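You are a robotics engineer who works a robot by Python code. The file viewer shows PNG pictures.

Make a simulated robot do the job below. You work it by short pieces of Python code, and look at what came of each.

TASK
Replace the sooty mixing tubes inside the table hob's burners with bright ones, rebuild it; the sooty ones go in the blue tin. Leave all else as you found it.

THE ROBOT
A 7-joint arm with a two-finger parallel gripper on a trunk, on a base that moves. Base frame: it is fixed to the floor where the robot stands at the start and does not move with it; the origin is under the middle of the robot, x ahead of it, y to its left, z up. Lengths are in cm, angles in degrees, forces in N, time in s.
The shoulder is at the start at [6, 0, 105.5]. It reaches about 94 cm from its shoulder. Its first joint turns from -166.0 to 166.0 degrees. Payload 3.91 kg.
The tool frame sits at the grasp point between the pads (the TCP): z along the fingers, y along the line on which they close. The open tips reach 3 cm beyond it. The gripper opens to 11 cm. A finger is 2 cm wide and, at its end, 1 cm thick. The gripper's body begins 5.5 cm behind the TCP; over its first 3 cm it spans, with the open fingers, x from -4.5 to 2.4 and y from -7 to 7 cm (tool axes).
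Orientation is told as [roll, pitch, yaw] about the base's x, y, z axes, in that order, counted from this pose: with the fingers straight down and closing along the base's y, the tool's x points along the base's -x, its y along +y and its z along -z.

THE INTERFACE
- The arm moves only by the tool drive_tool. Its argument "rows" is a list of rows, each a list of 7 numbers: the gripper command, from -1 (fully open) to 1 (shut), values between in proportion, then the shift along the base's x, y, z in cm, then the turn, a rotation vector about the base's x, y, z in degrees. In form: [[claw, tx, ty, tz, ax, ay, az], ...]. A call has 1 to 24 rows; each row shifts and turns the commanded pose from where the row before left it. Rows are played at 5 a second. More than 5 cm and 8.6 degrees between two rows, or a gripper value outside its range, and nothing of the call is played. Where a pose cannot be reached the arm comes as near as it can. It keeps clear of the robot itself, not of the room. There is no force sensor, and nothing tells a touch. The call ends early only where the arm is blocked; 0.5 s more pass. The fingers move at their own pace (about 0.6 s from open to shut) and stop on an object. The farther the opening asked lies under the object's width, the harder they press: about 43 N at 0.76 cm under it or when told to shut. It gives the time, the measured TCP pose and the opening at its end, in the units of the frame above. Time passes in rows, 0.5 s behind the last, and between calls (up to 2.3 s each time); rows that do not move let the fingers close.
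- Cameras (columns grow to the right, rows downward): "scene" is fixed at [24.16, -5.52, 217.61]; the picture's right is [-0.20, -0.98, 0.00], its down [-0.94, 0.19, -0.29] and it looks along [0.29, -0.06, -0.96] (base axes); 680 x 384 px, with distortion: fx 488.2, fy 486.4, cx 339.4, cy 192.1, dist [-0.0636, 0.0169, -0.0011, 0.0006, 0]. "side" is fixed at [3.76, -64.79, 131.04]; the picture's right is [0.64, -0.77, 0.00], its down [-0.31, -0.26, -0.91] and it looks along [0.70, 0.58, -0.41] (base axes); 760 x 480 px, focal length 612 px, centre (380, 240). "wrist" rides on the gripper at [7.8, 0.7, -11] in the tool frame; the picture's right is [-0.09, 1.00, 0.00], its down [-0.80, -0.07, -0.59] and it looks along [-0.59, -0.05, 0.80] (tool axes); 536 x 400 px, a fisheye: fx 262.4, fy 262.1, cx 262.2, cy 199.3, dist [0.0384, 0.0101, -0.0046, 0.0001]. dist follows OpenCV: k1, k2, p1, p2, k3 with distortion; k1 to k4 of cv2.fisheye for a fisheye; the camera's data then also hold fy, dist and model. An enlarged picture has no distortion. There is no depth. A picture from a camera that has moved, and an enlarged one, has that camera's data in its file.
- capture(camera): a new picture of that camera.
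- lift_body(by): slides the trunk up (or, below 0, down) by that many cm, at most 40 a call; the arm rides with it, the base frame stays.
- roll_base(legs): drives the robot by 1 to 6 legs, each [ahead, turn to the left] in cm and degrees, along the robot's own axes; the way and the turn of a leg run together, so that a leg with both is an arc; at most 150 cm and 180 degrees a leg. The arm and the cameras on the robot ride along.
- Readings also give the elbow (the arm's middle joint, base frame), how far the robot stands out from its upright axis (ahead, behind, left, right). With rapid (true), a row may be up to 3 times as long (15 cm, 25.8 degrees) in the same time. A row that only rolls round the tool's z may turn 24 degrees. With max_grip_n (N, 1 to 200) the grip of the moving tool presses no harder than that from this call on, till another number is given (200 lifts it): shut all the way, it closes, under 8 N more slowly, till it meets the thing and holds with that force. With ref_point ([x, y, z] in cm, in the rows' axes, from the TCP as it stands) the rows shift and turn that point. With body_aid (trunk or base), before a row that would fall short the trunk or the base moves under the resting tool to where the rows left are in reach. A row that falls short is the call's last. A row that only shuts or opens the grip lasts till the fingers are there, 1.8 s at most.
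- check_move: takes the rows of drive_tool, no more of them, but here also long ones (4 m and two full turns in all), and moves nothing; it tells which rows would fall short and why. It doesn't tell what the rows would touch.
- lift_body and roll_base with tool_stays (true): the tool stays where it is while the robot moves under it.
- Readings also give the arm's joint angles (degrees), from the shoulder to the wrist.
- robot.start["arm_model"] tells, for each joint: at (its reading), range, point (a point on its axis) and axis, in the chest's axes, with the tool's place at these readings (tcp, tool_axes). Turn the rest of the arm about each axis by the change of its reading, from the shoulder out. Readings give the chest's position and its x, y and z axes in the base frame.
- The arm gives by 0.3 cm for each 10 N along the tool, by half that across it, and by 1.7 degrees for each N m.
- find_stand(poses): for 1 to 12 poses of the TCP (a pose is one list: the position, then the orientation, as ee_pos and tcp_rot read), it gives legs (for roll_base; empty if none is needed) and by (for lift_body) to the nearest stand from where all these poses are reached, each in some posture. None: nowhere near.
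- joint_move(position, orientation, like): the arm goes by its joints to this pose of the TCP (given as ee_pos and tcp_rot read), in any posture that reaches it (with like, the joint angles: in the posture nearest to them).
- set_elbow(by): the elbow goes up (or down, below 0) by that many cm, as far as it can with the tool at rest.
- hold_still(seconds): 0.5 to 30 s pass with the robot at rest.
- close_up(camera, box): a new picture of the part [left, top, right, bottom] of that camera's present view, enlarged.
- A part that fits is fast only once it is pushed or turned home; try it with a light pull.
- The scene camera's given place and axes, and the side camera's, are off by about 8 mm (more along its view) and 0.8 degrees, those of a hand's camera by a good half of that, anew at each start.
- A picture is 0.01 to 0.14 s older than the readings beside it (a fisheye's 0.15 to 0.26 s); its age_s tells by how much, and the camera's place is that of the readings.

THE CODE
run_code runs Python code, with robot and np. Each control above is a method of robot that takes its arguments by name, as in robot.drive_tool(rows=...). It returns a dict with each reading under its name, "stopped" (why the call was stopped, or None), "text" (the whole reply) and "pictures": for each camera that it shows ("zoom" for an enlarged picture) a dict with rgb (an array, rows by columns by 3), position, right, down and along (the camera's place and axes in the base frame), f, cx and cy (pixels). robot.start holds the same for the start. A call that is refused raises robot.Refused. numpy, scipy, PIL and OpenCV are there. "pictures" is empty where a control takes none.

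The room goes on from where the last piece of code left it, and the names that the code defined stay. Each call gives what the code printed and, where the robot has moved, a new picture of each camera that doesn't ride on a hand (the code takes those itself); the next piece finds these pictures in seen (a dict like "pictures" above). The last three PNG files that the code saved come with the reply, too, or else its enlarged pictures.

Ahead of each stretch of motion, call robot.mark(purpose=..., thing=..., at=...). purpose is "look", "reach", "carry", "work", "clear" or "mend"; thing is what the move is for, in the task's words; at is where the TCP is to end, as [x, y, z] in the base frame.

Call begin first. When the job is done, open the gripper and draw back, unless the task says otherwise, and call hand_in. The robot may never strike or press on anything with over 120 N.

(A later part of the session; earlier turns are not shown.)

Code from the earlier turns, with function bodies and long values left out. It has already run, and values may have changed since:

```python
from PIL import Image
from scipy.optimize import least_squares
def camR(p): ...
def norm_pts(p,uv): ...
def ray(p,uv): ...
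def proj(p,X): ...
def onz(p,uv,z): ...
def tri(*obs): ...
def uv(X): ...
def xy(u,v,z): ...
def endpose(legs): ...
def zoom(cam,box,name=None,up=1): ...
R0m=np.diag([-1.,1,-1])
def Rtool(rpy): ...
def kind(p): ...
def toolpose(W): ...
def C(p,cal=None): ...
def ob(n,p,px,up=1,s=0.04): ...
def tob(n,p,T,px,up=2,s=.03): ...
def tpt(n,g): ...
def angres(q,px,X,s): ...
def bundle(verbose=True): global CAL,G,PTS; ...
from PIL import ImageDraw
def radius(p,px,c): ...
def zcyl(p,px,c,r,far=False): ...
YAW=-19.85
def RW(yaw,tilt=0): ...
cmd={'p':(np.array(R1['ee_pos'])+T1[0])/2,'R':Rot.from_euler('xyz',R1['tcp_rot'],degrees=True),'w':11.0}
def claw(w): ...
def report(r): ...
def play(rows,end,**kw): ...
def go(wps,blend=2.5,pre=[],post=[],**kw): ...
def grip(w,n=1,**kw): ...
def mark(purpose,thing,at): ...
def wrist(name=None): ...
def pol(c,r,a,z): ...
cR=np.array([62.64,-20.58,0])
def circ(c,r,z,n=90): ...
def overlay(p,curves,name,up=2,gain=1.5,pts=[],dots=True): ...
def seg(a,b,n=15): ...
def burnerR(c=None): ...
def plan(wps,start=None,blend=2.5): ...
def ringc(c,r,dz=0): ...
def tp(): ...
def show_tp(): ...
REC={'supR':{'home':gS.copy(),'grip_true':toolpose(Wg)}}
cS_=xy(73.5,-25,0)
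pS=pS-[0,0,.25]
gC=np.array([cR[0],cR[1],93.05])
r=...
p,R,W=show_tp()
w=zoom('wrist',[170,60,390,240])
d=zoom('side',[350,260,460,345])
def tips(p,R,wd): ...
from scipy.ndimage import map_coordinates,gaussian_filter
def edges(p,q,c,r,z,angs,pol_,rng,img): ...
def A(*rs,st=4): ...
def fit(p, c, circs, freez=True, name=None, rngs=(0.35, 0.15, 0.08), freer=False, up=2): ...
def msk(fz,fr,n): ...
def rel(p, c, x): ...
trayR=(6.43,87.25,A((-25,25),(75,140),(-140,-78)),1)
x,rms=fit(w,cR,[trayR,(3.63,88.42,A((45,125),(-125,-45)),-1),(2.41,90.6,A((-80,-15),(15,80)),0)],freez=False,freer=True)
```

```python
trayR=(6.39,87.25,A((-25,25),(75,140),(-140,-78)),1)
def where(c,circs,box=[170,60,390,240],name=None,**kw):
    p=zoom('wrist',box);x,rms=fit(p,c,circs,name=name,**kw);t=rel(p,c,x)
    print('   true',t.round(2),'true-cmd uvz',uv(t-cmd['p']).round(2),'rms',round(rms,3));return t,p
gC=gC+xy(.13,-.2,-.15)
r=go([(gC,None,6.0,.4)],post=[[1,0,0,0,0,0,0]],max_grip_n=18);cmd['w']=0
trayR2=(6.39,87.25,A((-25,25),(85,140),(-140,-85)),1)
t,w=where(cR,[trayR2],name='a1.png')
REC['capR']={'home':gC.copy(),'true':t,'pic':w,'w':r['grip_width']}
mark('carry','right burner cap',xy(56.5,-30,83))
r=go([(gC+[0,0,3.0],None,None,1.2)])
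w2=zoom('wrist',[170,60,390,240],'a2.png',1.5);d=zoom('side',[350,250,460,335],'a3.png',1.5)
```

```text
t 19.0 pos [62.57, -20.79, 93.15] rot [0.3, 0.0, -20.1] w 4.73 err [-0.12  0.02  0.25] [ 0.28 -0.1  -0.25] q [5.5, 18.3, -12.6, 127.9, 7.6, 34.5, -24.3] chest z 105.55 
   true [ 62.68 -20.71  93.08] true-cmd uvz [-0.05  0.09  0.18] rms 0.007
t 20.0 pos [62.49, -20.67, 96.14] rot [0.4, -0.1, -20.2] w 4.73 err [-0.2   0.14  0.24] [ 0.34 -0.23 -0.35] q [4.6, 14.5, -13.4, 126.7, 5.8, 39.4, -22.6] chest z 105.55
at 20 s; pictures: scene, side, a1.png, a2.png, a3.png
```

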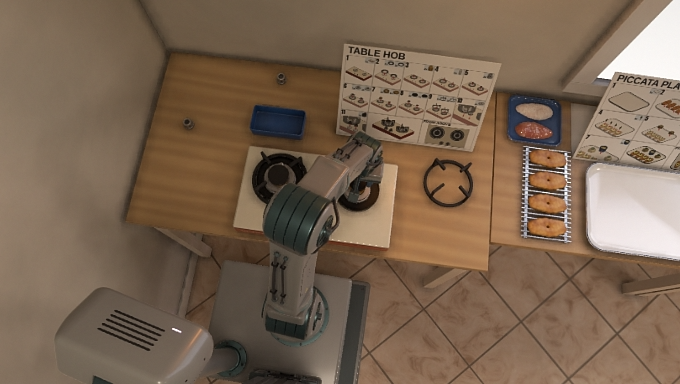

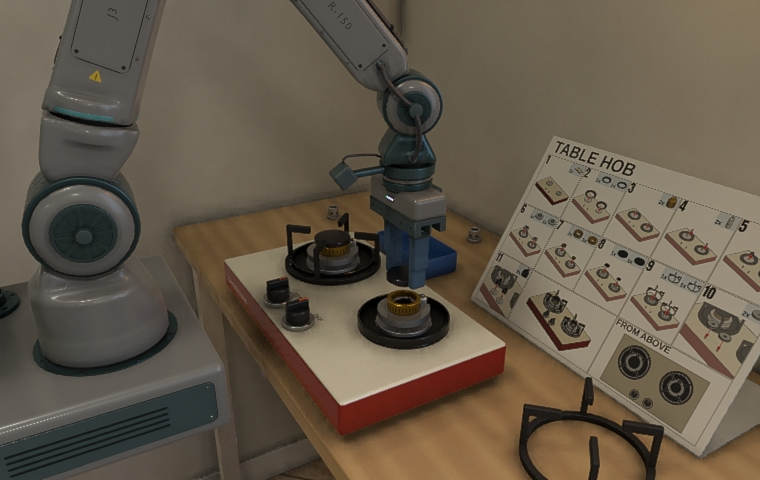

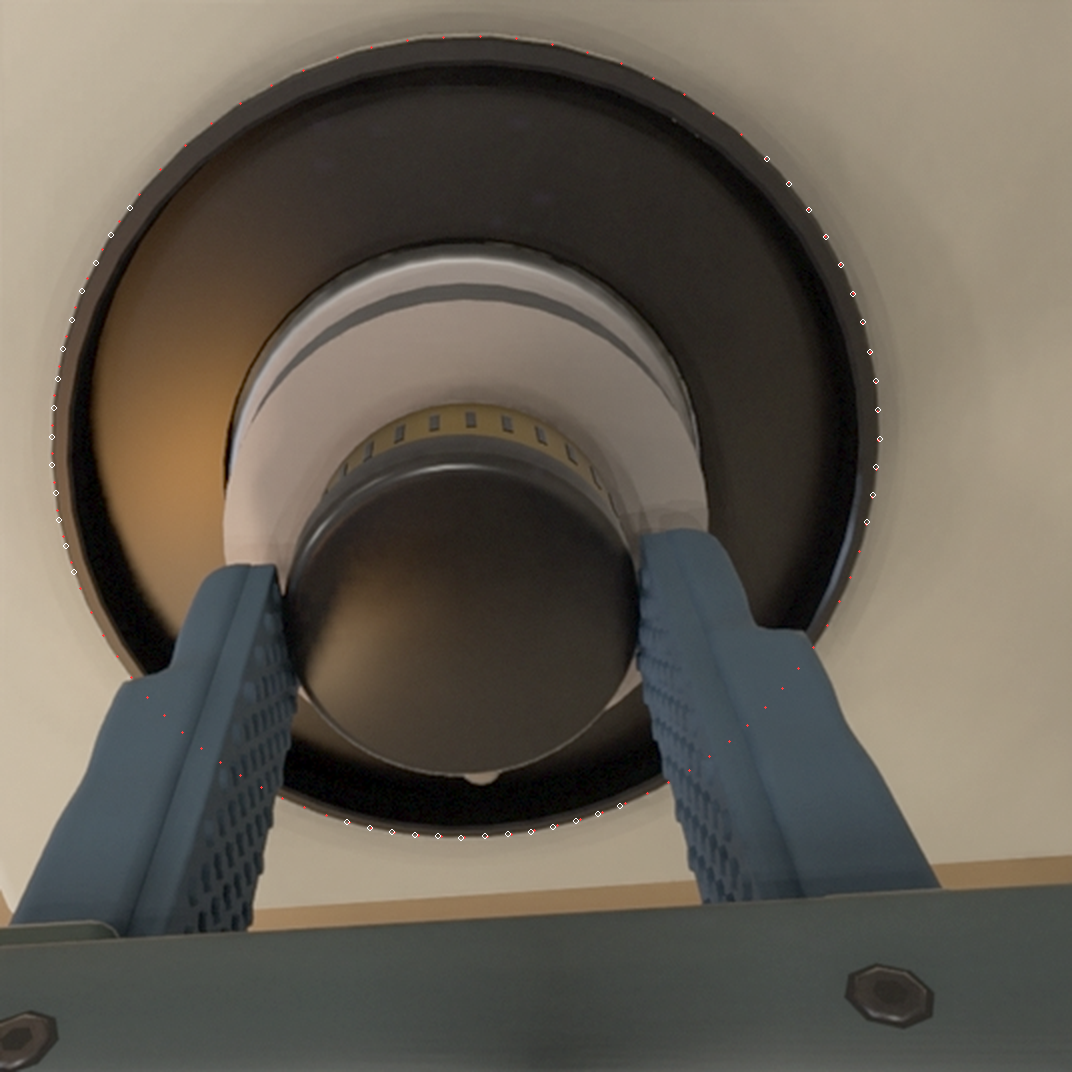

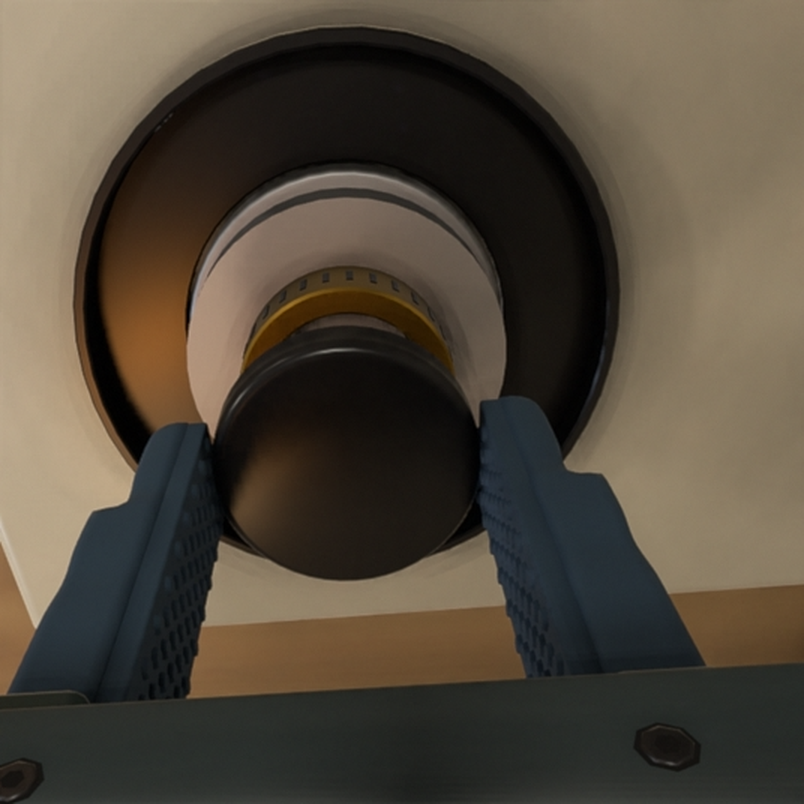

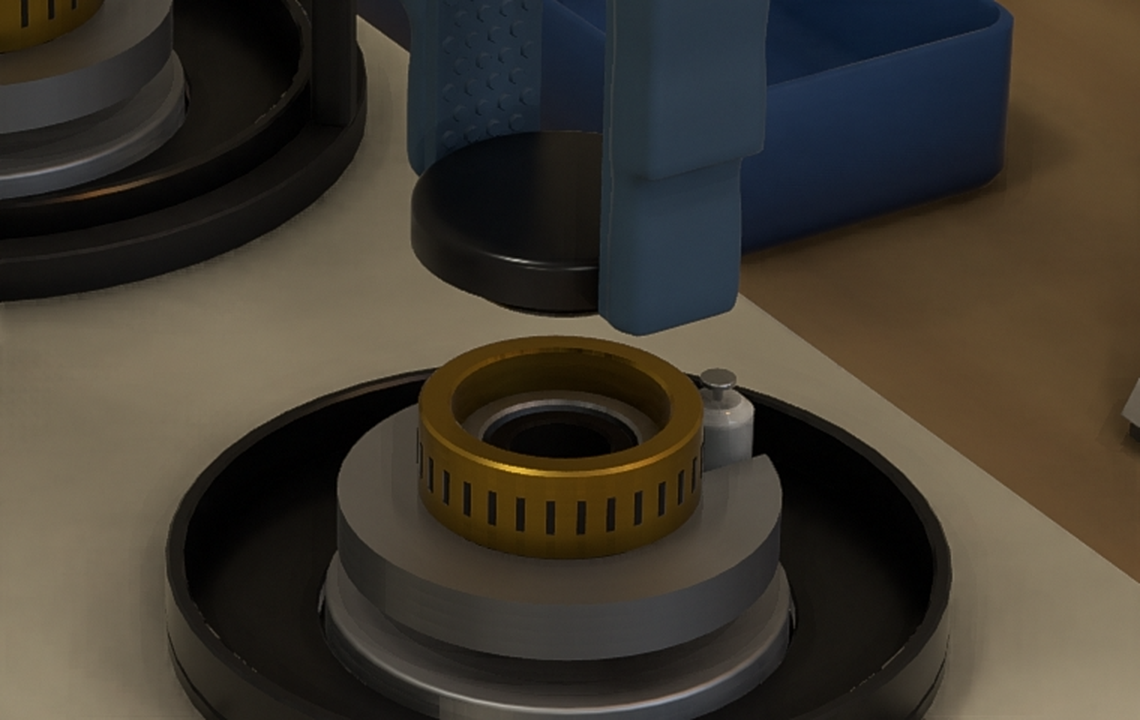

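```python
print('spigot z',zcyl(d,(565/1.5,317/1.5),cR,1.68),'cap low',zcyl(d,(565/1.5,307/1.5),cR,2.4),'crown top',zcyl(d,(565/1.5,470/1.5),cR,2.3),'bore',radius(d,(452/1.5,402/1.5),cR),radius(d,(669/1.5,408/1.5),cR))
pC=xy(56.5,-30.5,83.45);REC['capR']['lay']=pC
mark('carry','right burner cap',pC)
a=cmd['p'].copy()
r=go([(a+(pC-a)*[.1,.1,0]+[0,0,.8],None,None,3),(pC+[0,0,10],None,None,4),(pC+[0,0,1],None,None,3),(pC,None,None,.6)],blend=4)
w=zoom('wrist',[170,60,390,240],'a1.png',1.5);print(toolpose(w)[0]-cmd['p'])
```

```text
spigot z 92.3676409394038 cap low 92.92933598573484 crown top 89.98650721699059 bore 1.7573258371101315 1.7312634214746518
t 23.4 pos [42.58, -47.86, 83.52] rot [0.0, -0.1, -20.1] w 4.73 err [-0.21  0.01  0.07] [-0.03 -0.09 -0.25] q [46.5, 43.3, -14.6, 103.9, 17.7, 35.0, -72.4] chest z 105.55 
[ 0.052  0.153 -0.056]
at 23 s; pictures: scene, side, a1.png
```

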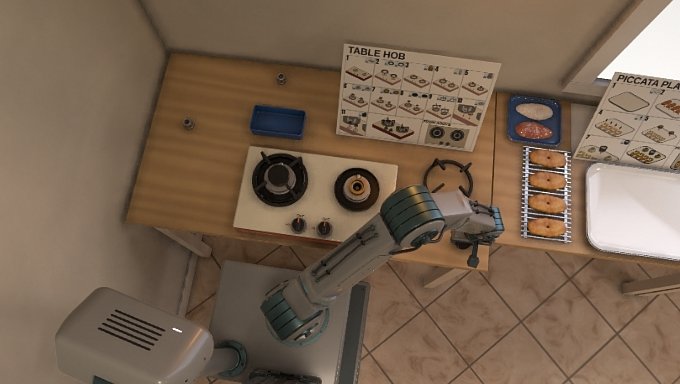

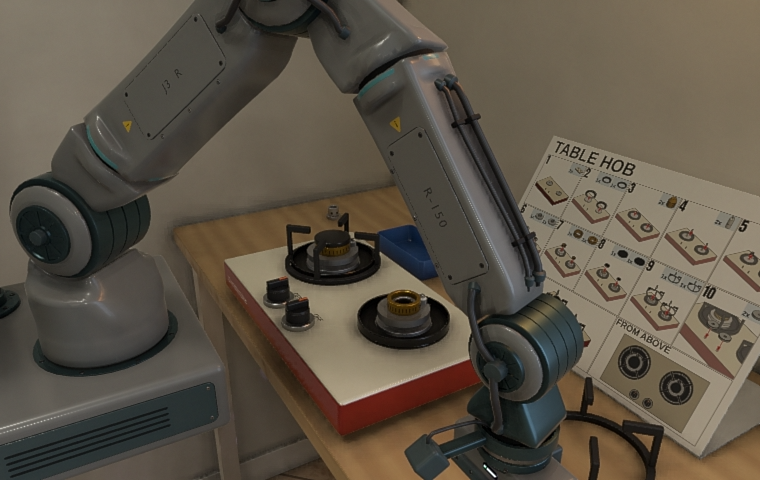

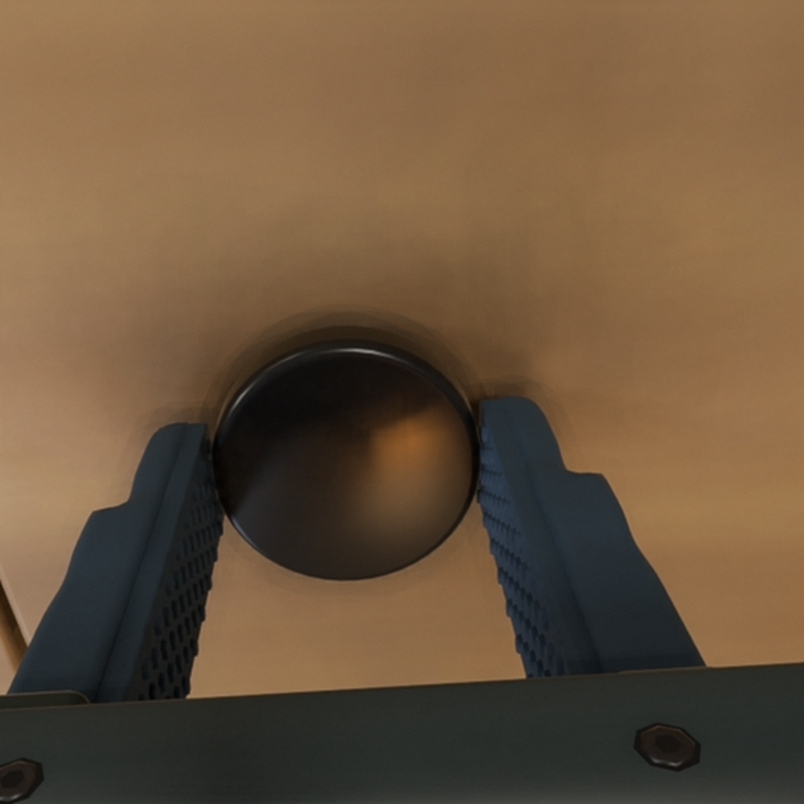

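```python
BIAS=xy(-.08,.15,.15)
mark('clear','right burner cap',pC+[0,0,5])
r=grip(6.8)
w=zoom('wrist',[170,60,390,240]);REC['capR']['laypic']=w
gK=np.array([cR[0],cR[1],91.85])-BIAS
mark('reach','right burner crown',gK)
r=go([(pC+[0,0,12],None,None,3.5),(gK+[0,0,5],None,6.6,4),(gK,None,None,1.5)],blend=4)
t,w=where(cR,[trayR2],name='a1.png')
```

```text
t 24.0 pos [42.61, -47.86, 83.5] rot [0.2, 0.0, -20.0] w 6.83 err [-0.18  0.01  0.05] [ 0.19 -0.07 -0.15] q [46.5, 43.3, -14.6, 103.9, 17.6, 35.0, -72.4] chest z 105.55 
t 28.0 pos [62.61, -20.74, 91.82] rot [0.1, 0.2, -19.8] w 6.59 err [-0.05  0.01  0.12] [0.16 0.15 0.05] q [4.7, 20.0, -13.3, 128.4, 8.6, 32.4, -25.3] chest z 105.52 
   true [ 62.72 -20.62  92.07] true-cmd uvz [0.01 0.14 0.37] rms 0.005
at 28 s; pictures: scene, side, a1.png
```

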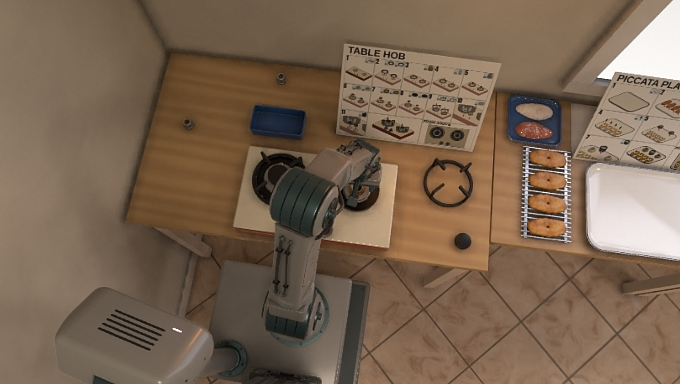

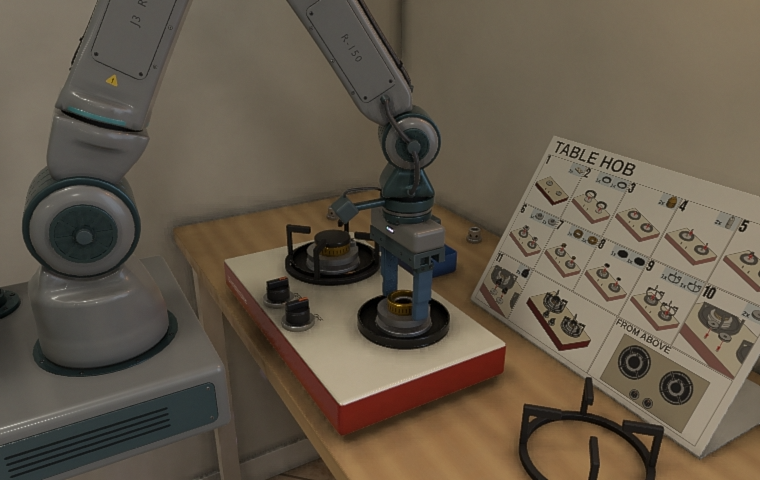

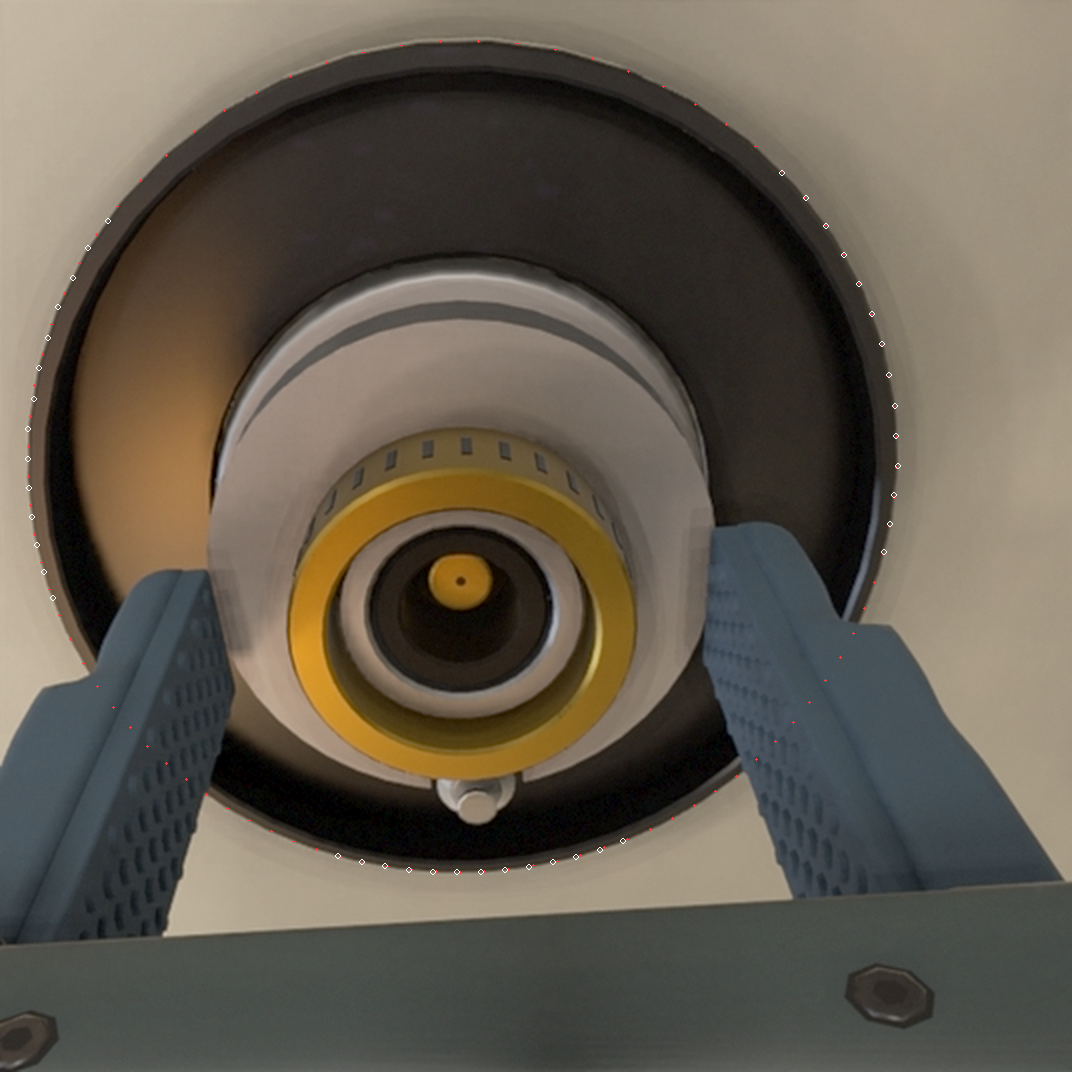

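```python
r=grip(0,max_grip_n=20)
t,w=where(cR,[trayR2])
REC['crownR']={'home':gK.copy(),'true':t,'pic':w,'w':r['grip_width']}
pK=xy(54.5,-21.5,gK[2]-8.6);REC['crownR']['lay']=pK
mark('carry','right burner crown',pK)
r=go([(gK+[0,0,3.0],None,None,1.2)])
w2=zoom('wrist',[170,60,390,240],'a2.png',1.5);d=zoom('side',[350,250,460,335],'a3.png',1.5)
Image.fromarray(w['rgb']).resize((804,804),Image.LANCZOS).save('a1.png')
```

```text
t 29.7 pos [62.56, -20.73, 91.83] rot [0.1, 0.2, -19.8] w 4.39 err [-0.1   0.02  0.13] [0.16 0.15 0.05] q [4.7, 20.0, -13.3, 128.5, 8.5, 32.4, -25.3] chest z 105.52 
   true [ 62.65 -20.67  91.77] true-cmd uvz [-0.04  0.07  0.07] rms 0.004
t 30.7 pos [62.58, -20.75, 94.82] rot [0.1, 0.2, -19.8] w 4.39 err [-0.08 -0.    0.12] [0.16 0.15 0.05] q [3.8, 16.2, -14.2, 127.3, 6.7, 37.2, -23.6] chest z 105.52
at 31 s; pictures: scene, side, a2.png, a3.png, a1.png
```

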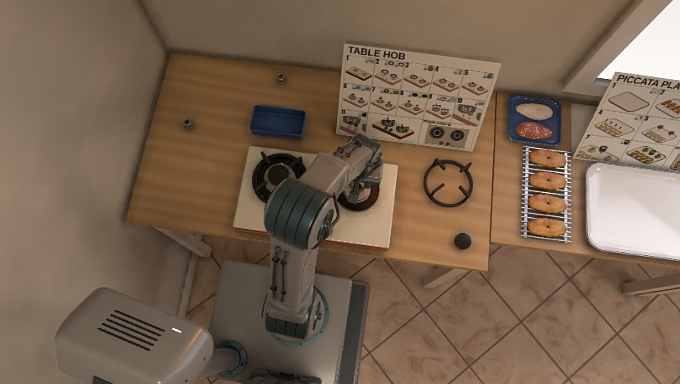

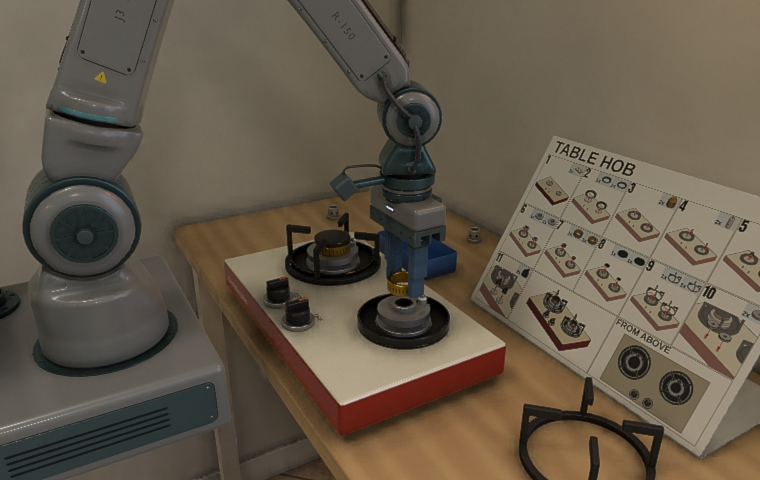

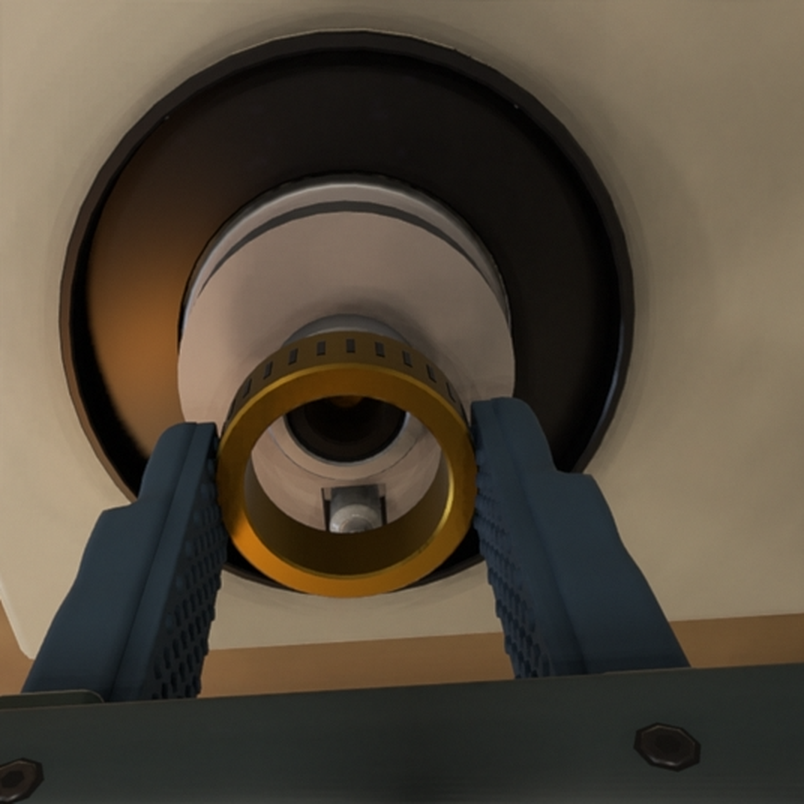

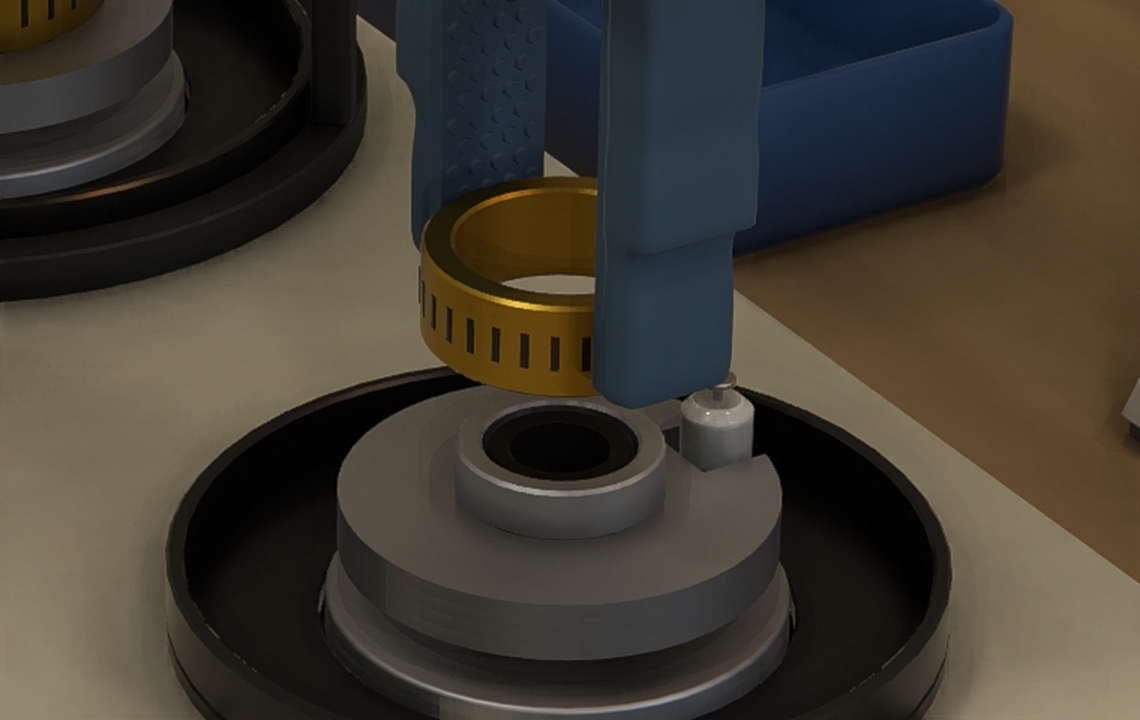

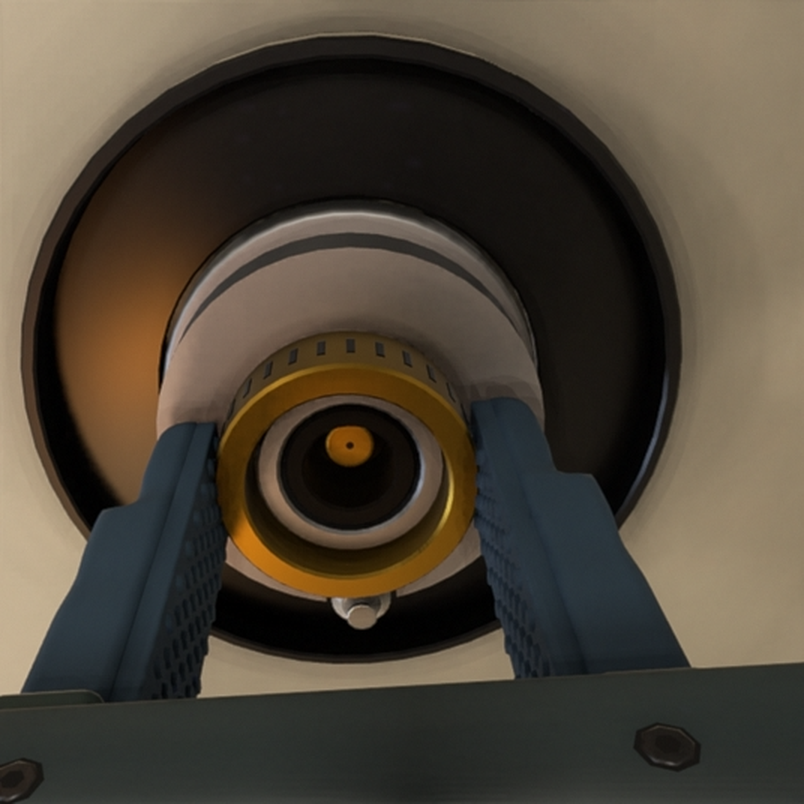

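```python
def ZR(n=1): return [[claw(cmd['w']),0,0,0,0,0,0]]*n
def still(): robot.hold_still(seconds=0.5)
a=cmd['p'].copy()
r=go([(a+(pK-a)*[.1,.1,0]+[0,0,.8],None,None,3),(pK+[0,0,10],None,None,4),(pK+[0,0,1],None,None,3),(pK,None,None,.6)],blend=4)
mark('clear','right burner crown',pK+[0,0,5])
r=grip(6.4)
w=zoom('wrist',[170,60,390,240],'a2.png',1.5);REC['crownR']['laypic']=w
BIAS=xy(-.05,.08,.1)
gB=np.array([cR[0],cR[1],90.45])-BIAS
mark('reach','right burner base',gB)
r=go([(pK+[0,0,11],None,None,3.5),(gB+[0,0,4.5],None,9.0,4),(gB,None,None,1.5)],blend=4)
still()
trayR3=(6.39,87.25,A((-25,25),(95,140),(-140,-95)),1)
t,w=where(cR,[trayR3],box=[160,50,400,250],name='a1.png')
```

```text
t 33.7 pos [43.8, -38.75, 83.25] rot [0.1, 0.2, -19.8] w 4.39 err [-0.16 -0.02  0.15] [0.16 0.15 0.05] q [43.0, 36.0, -12.6, 121.1, 17.8, 24.7, -70.3] chest z 105.52 
t 34.3 pos [43.73, -38.75, 83.2] rot [0.1, 0.2, -19.8] w 6.43 err [-0.23 -0.02  0.1 ] [0.16 0.15 0.05] q [43.1, 36.1, -12.5, 121.2, 17.8, 24.5, -70.4] chest z 105.52 
t 37.7 pos [62.61, -20.65, 90.4] rot [0.2, -0.1, -20.0] w 8.99 err [-0.05  0.02  0.05] [ 0.15 -0.16 -0.15] q [5.1, 21.7, -12.8, 129.1, 9.9, 30.0, -26.4] chest z 105.49 
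   true [ 62.66 -20.53  90.42] true-cmd uvz [-0.05  0.14  0.07] rms 0.006
at 38 s; pictures: scene, side, a2.png, a1.png
```

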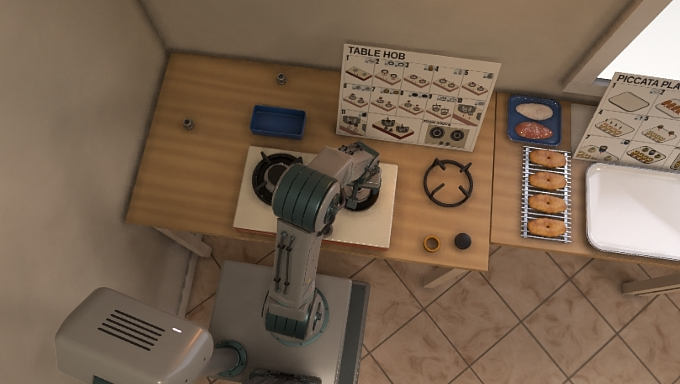

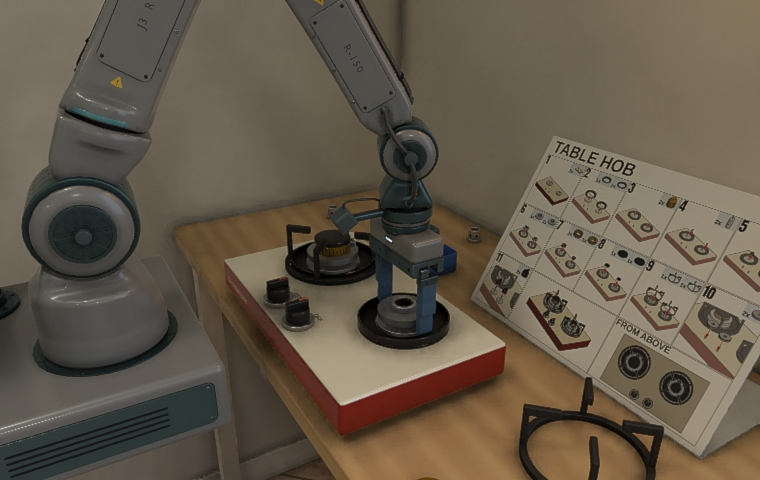

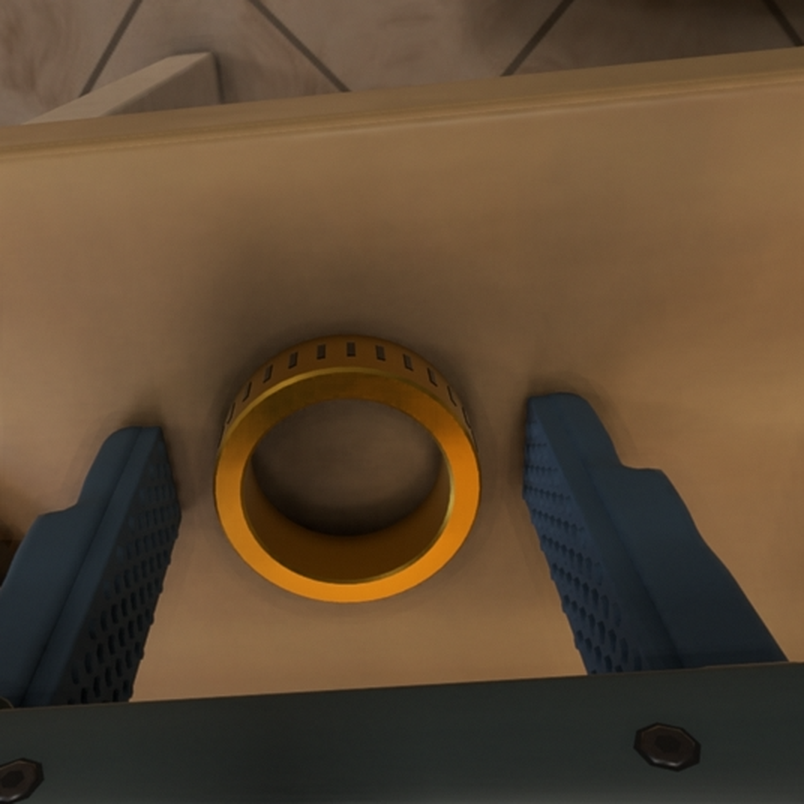

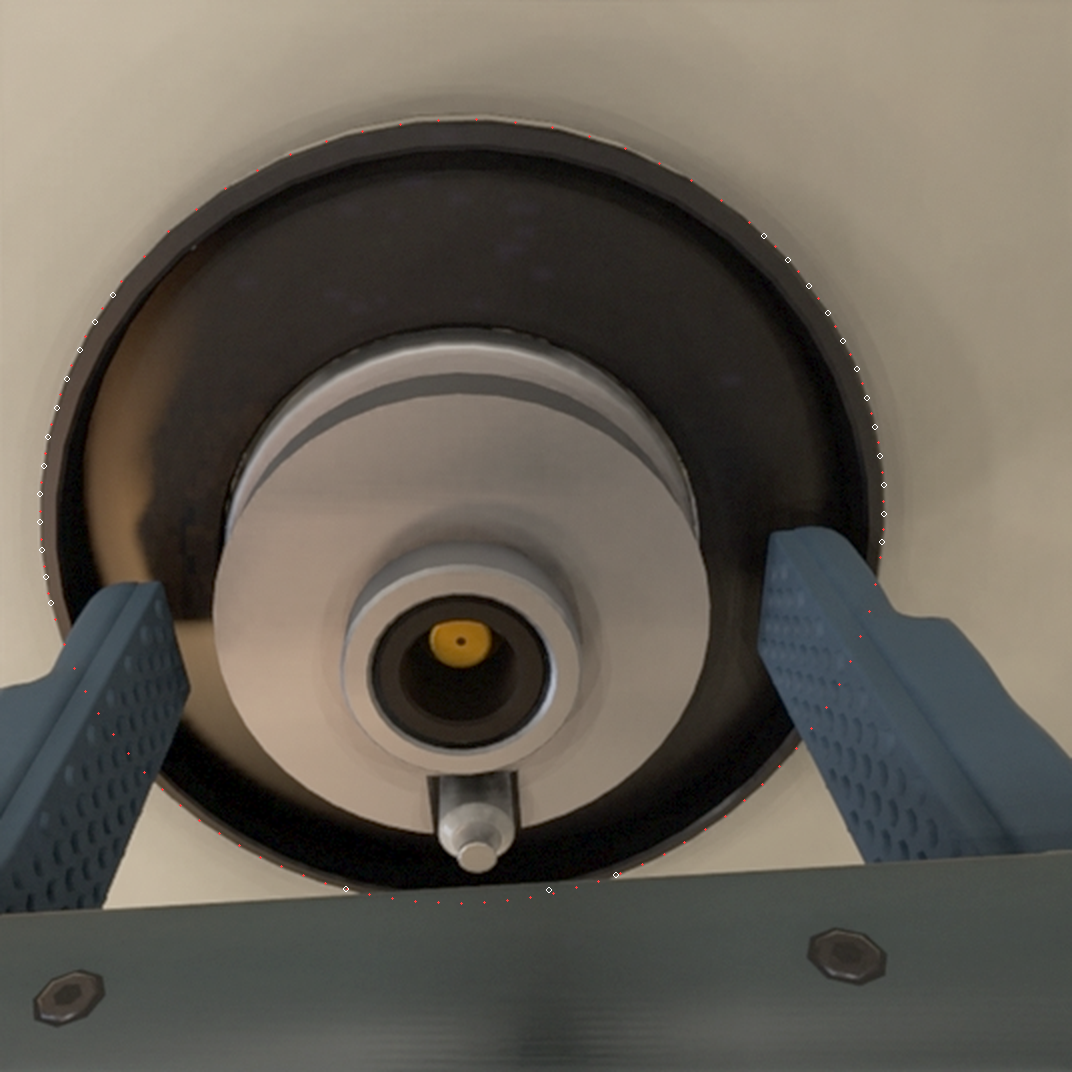

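```python
r=grip(0,max_grip_n=20)
trayR3=(6.39,87.25,A((95,150),(-150,-95)),1)
t,w=where(cR,[trayR3],box=[160,50,400,250],name='a1.png')
REC['baseR']={'home':gB.copy(),'true':t,'pic':w,'w':r['grip_width']}
mark('carry','right burner base',xy(62,-17.3,83.7))
r=go([(gB+[0,0,4.2],None,None,1.0)])
w2=zoom('wrist',[160,50,400,250],'a2.png',1.5);d=zoom('side',[350,255,460,340],'a3.png',1.5)
```

```text
t 39.6 pos [62.6, -20.57, 90.42] rot [0.2, -0.2, -20.0] w 7.13 err [-0.06  0.1   0.07] [ 0.12 -0.26 -0.15] q [5.1, 21.7, -12.8, 129.1, 9.9, 30.0, -26.3] chest z 105.49 
   true [ 62.67 -20.51  90.41] true-cmd uvz [-0.04  0.16  0.06] rms 0.005
t 41.1 pos [62.43, -20.75, 94.68] rot [0.2, -0.1, -20.0] w 7.13 err [-0.23 -0.08  0.13] [ 0.15 -0.16 -0.15] q [3.4, 16.2, -14.4, 127.6, 7.0, 36.8, -23.7] chest z 105.49
at 41 s; pictures: scene, side, a1.png, a2.png, a3.png
```

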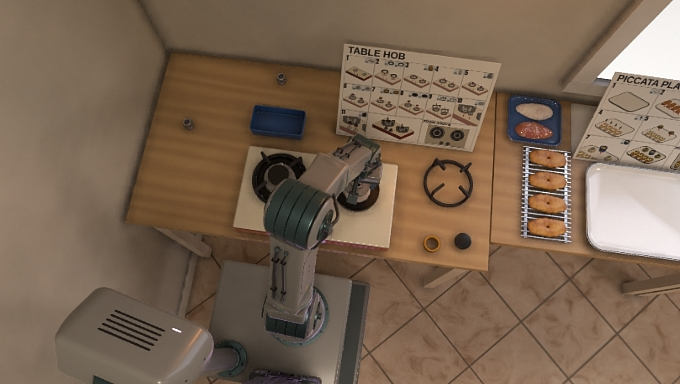

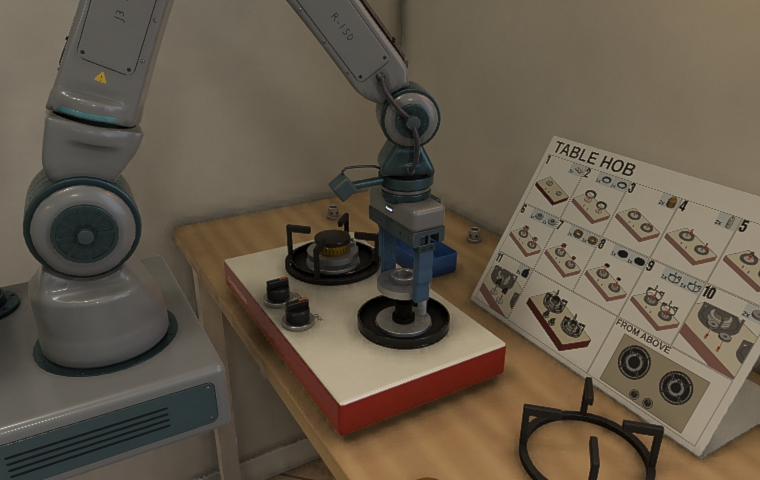

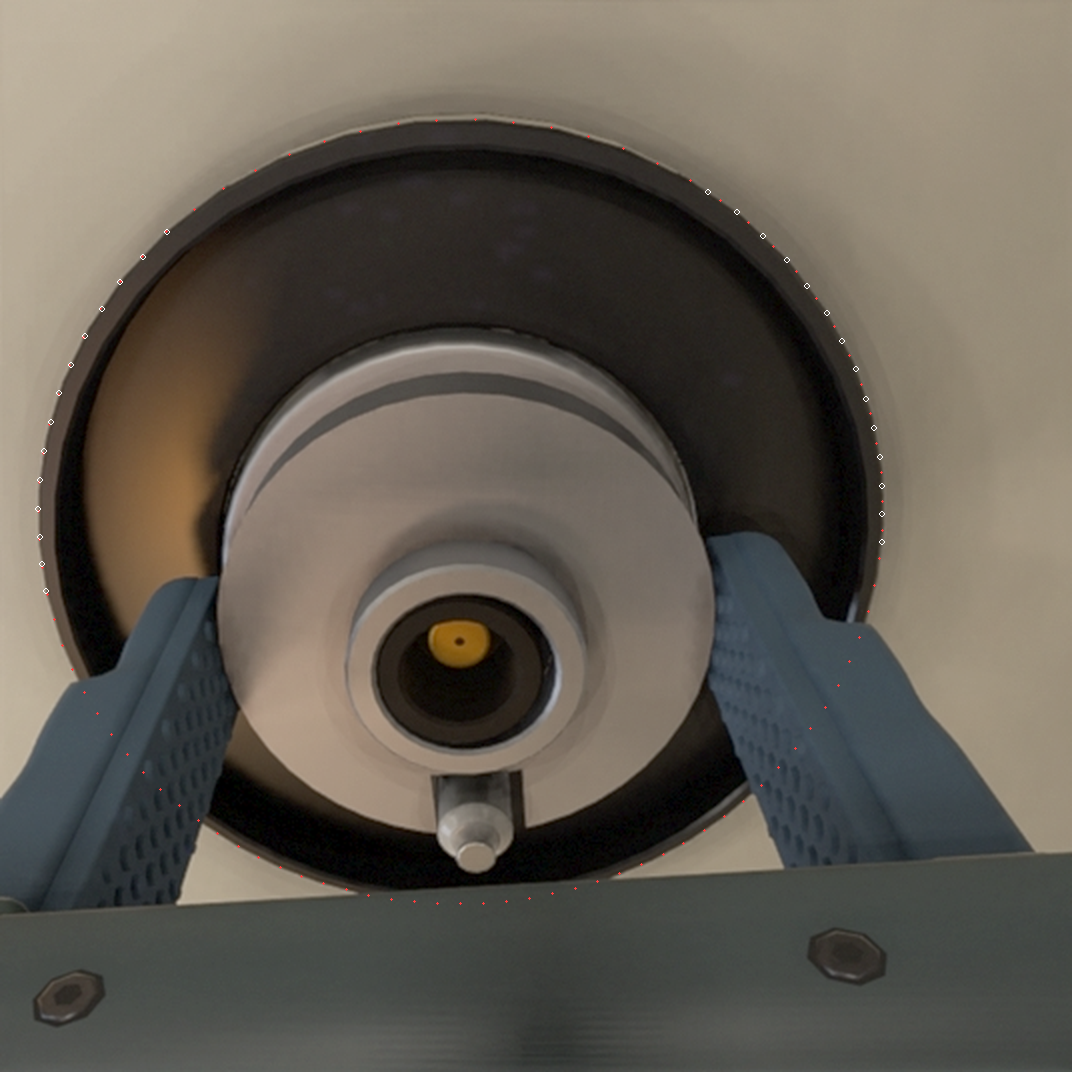

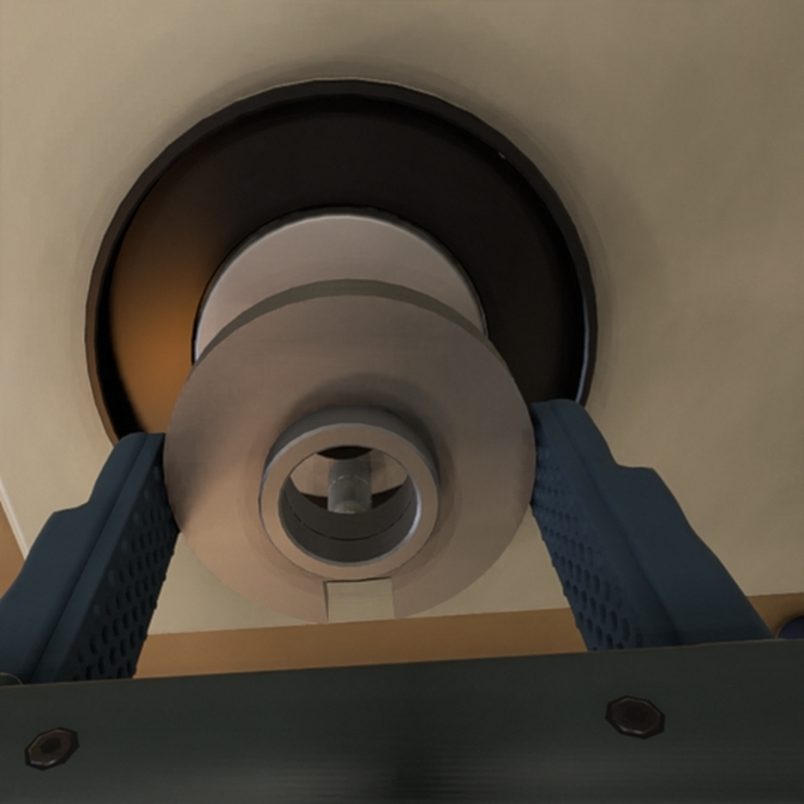

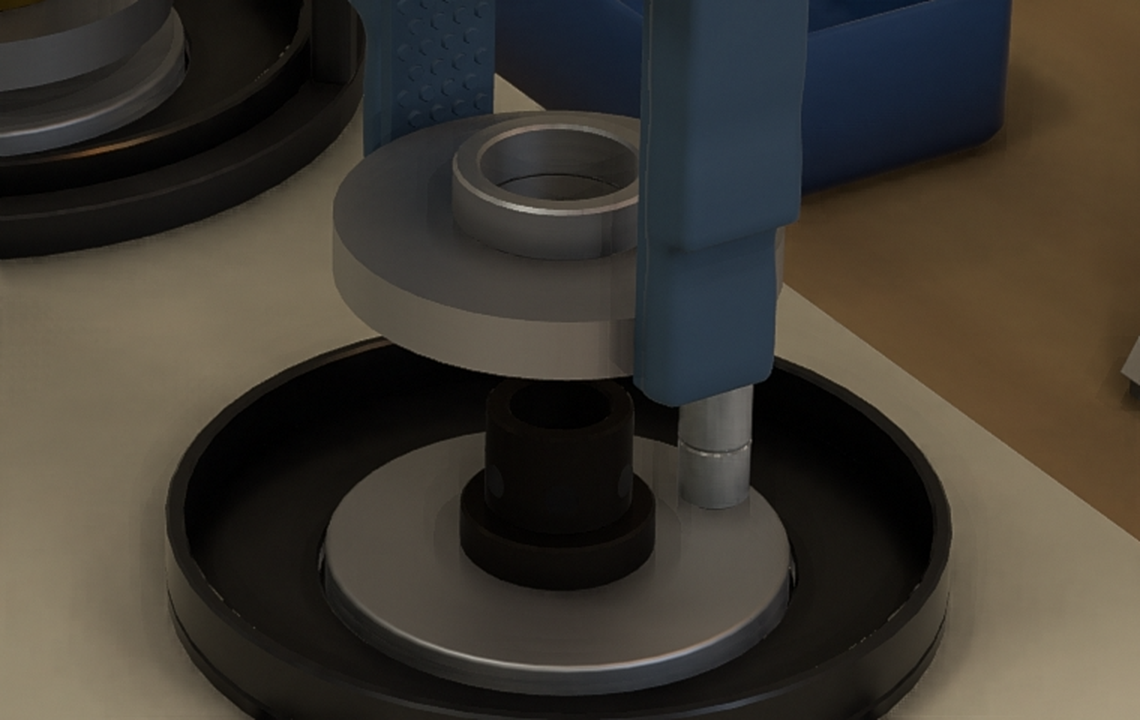

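```python
pB=xy(62,-17.3,gB[2]-7.47);REC['baseR']['lay']=pB
mark('carry','right burner base',pB)
a=cmd['p'].copy()
r=go([(a+(pB-a)*[.1,.1,0]+[0,0,.5],None,None,3),(pB+[0,0,10.5],None,None,4),(pB+[0,0,1],None,None,3),(pB,None,None,.6)],blend=3)
mark('clear','right burner base',pB+[0,0,5])
r=grip(9.0)
w=zoom('wrist',[160,50,400,250],'a2.png',1.5);REC['baseR']['laypic']=w
BIAS=xy(-.05,.14,.07)
gT=np.array([cR[0],cR[1],90.75])-BIAS
mark('reach','sooty mixing tube of the right burner',gT)
r=go([(pB+[0,0,3],None,None,3),(pB+[0,0,11],None,7.5,3.5),(gT+[0,0,4.5],None,4.4,4),(gT,None,None,1.5)],blend=3)
still()
t,w=where(cR,[trayR3],box=[160,50,400,250],name='a1.png')
```

```text
t 43.7 pos [52.52, -37.2, 83.04] rot [0.1, -0.2, -20.0] w 7.13 err [0.08 0.12 0.16] [ 0.03 -0.22 -0.15] q [33.0, 37.5, -11.2, 117.9, 16.2, 26.0, -57.2] chest z 105.5 
t 44.2 pos [52.51, -37.18, 83.04] rot [-0.1, -0.2, -19.8] w 9.02 err [0.07 0.14 0.16] [-0.16 -0.15  0.05] q [32.9, 37.4, -11.3, 118.0, 16.2, 25.9, -57.2] chest z 105.49 
t 47.8 pos [62.43, -20.66, 90.8] rot [0.2, 0.0, -20.1] w 4.41 err [-0.21  0.07  0.12] [ 0.19 -0.07 -0.25] q [5.1, 21.2, -12.9, 129.1, 9.4, 30.7, -26.0] chest z 105.52 
   true [ 62.52 -20.54  90.8 ] true-cmd uvz [-0.17  0.14  0.12] rms 0.003
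at 48 s; pictures: scene, side, a2.png, a1.png
```

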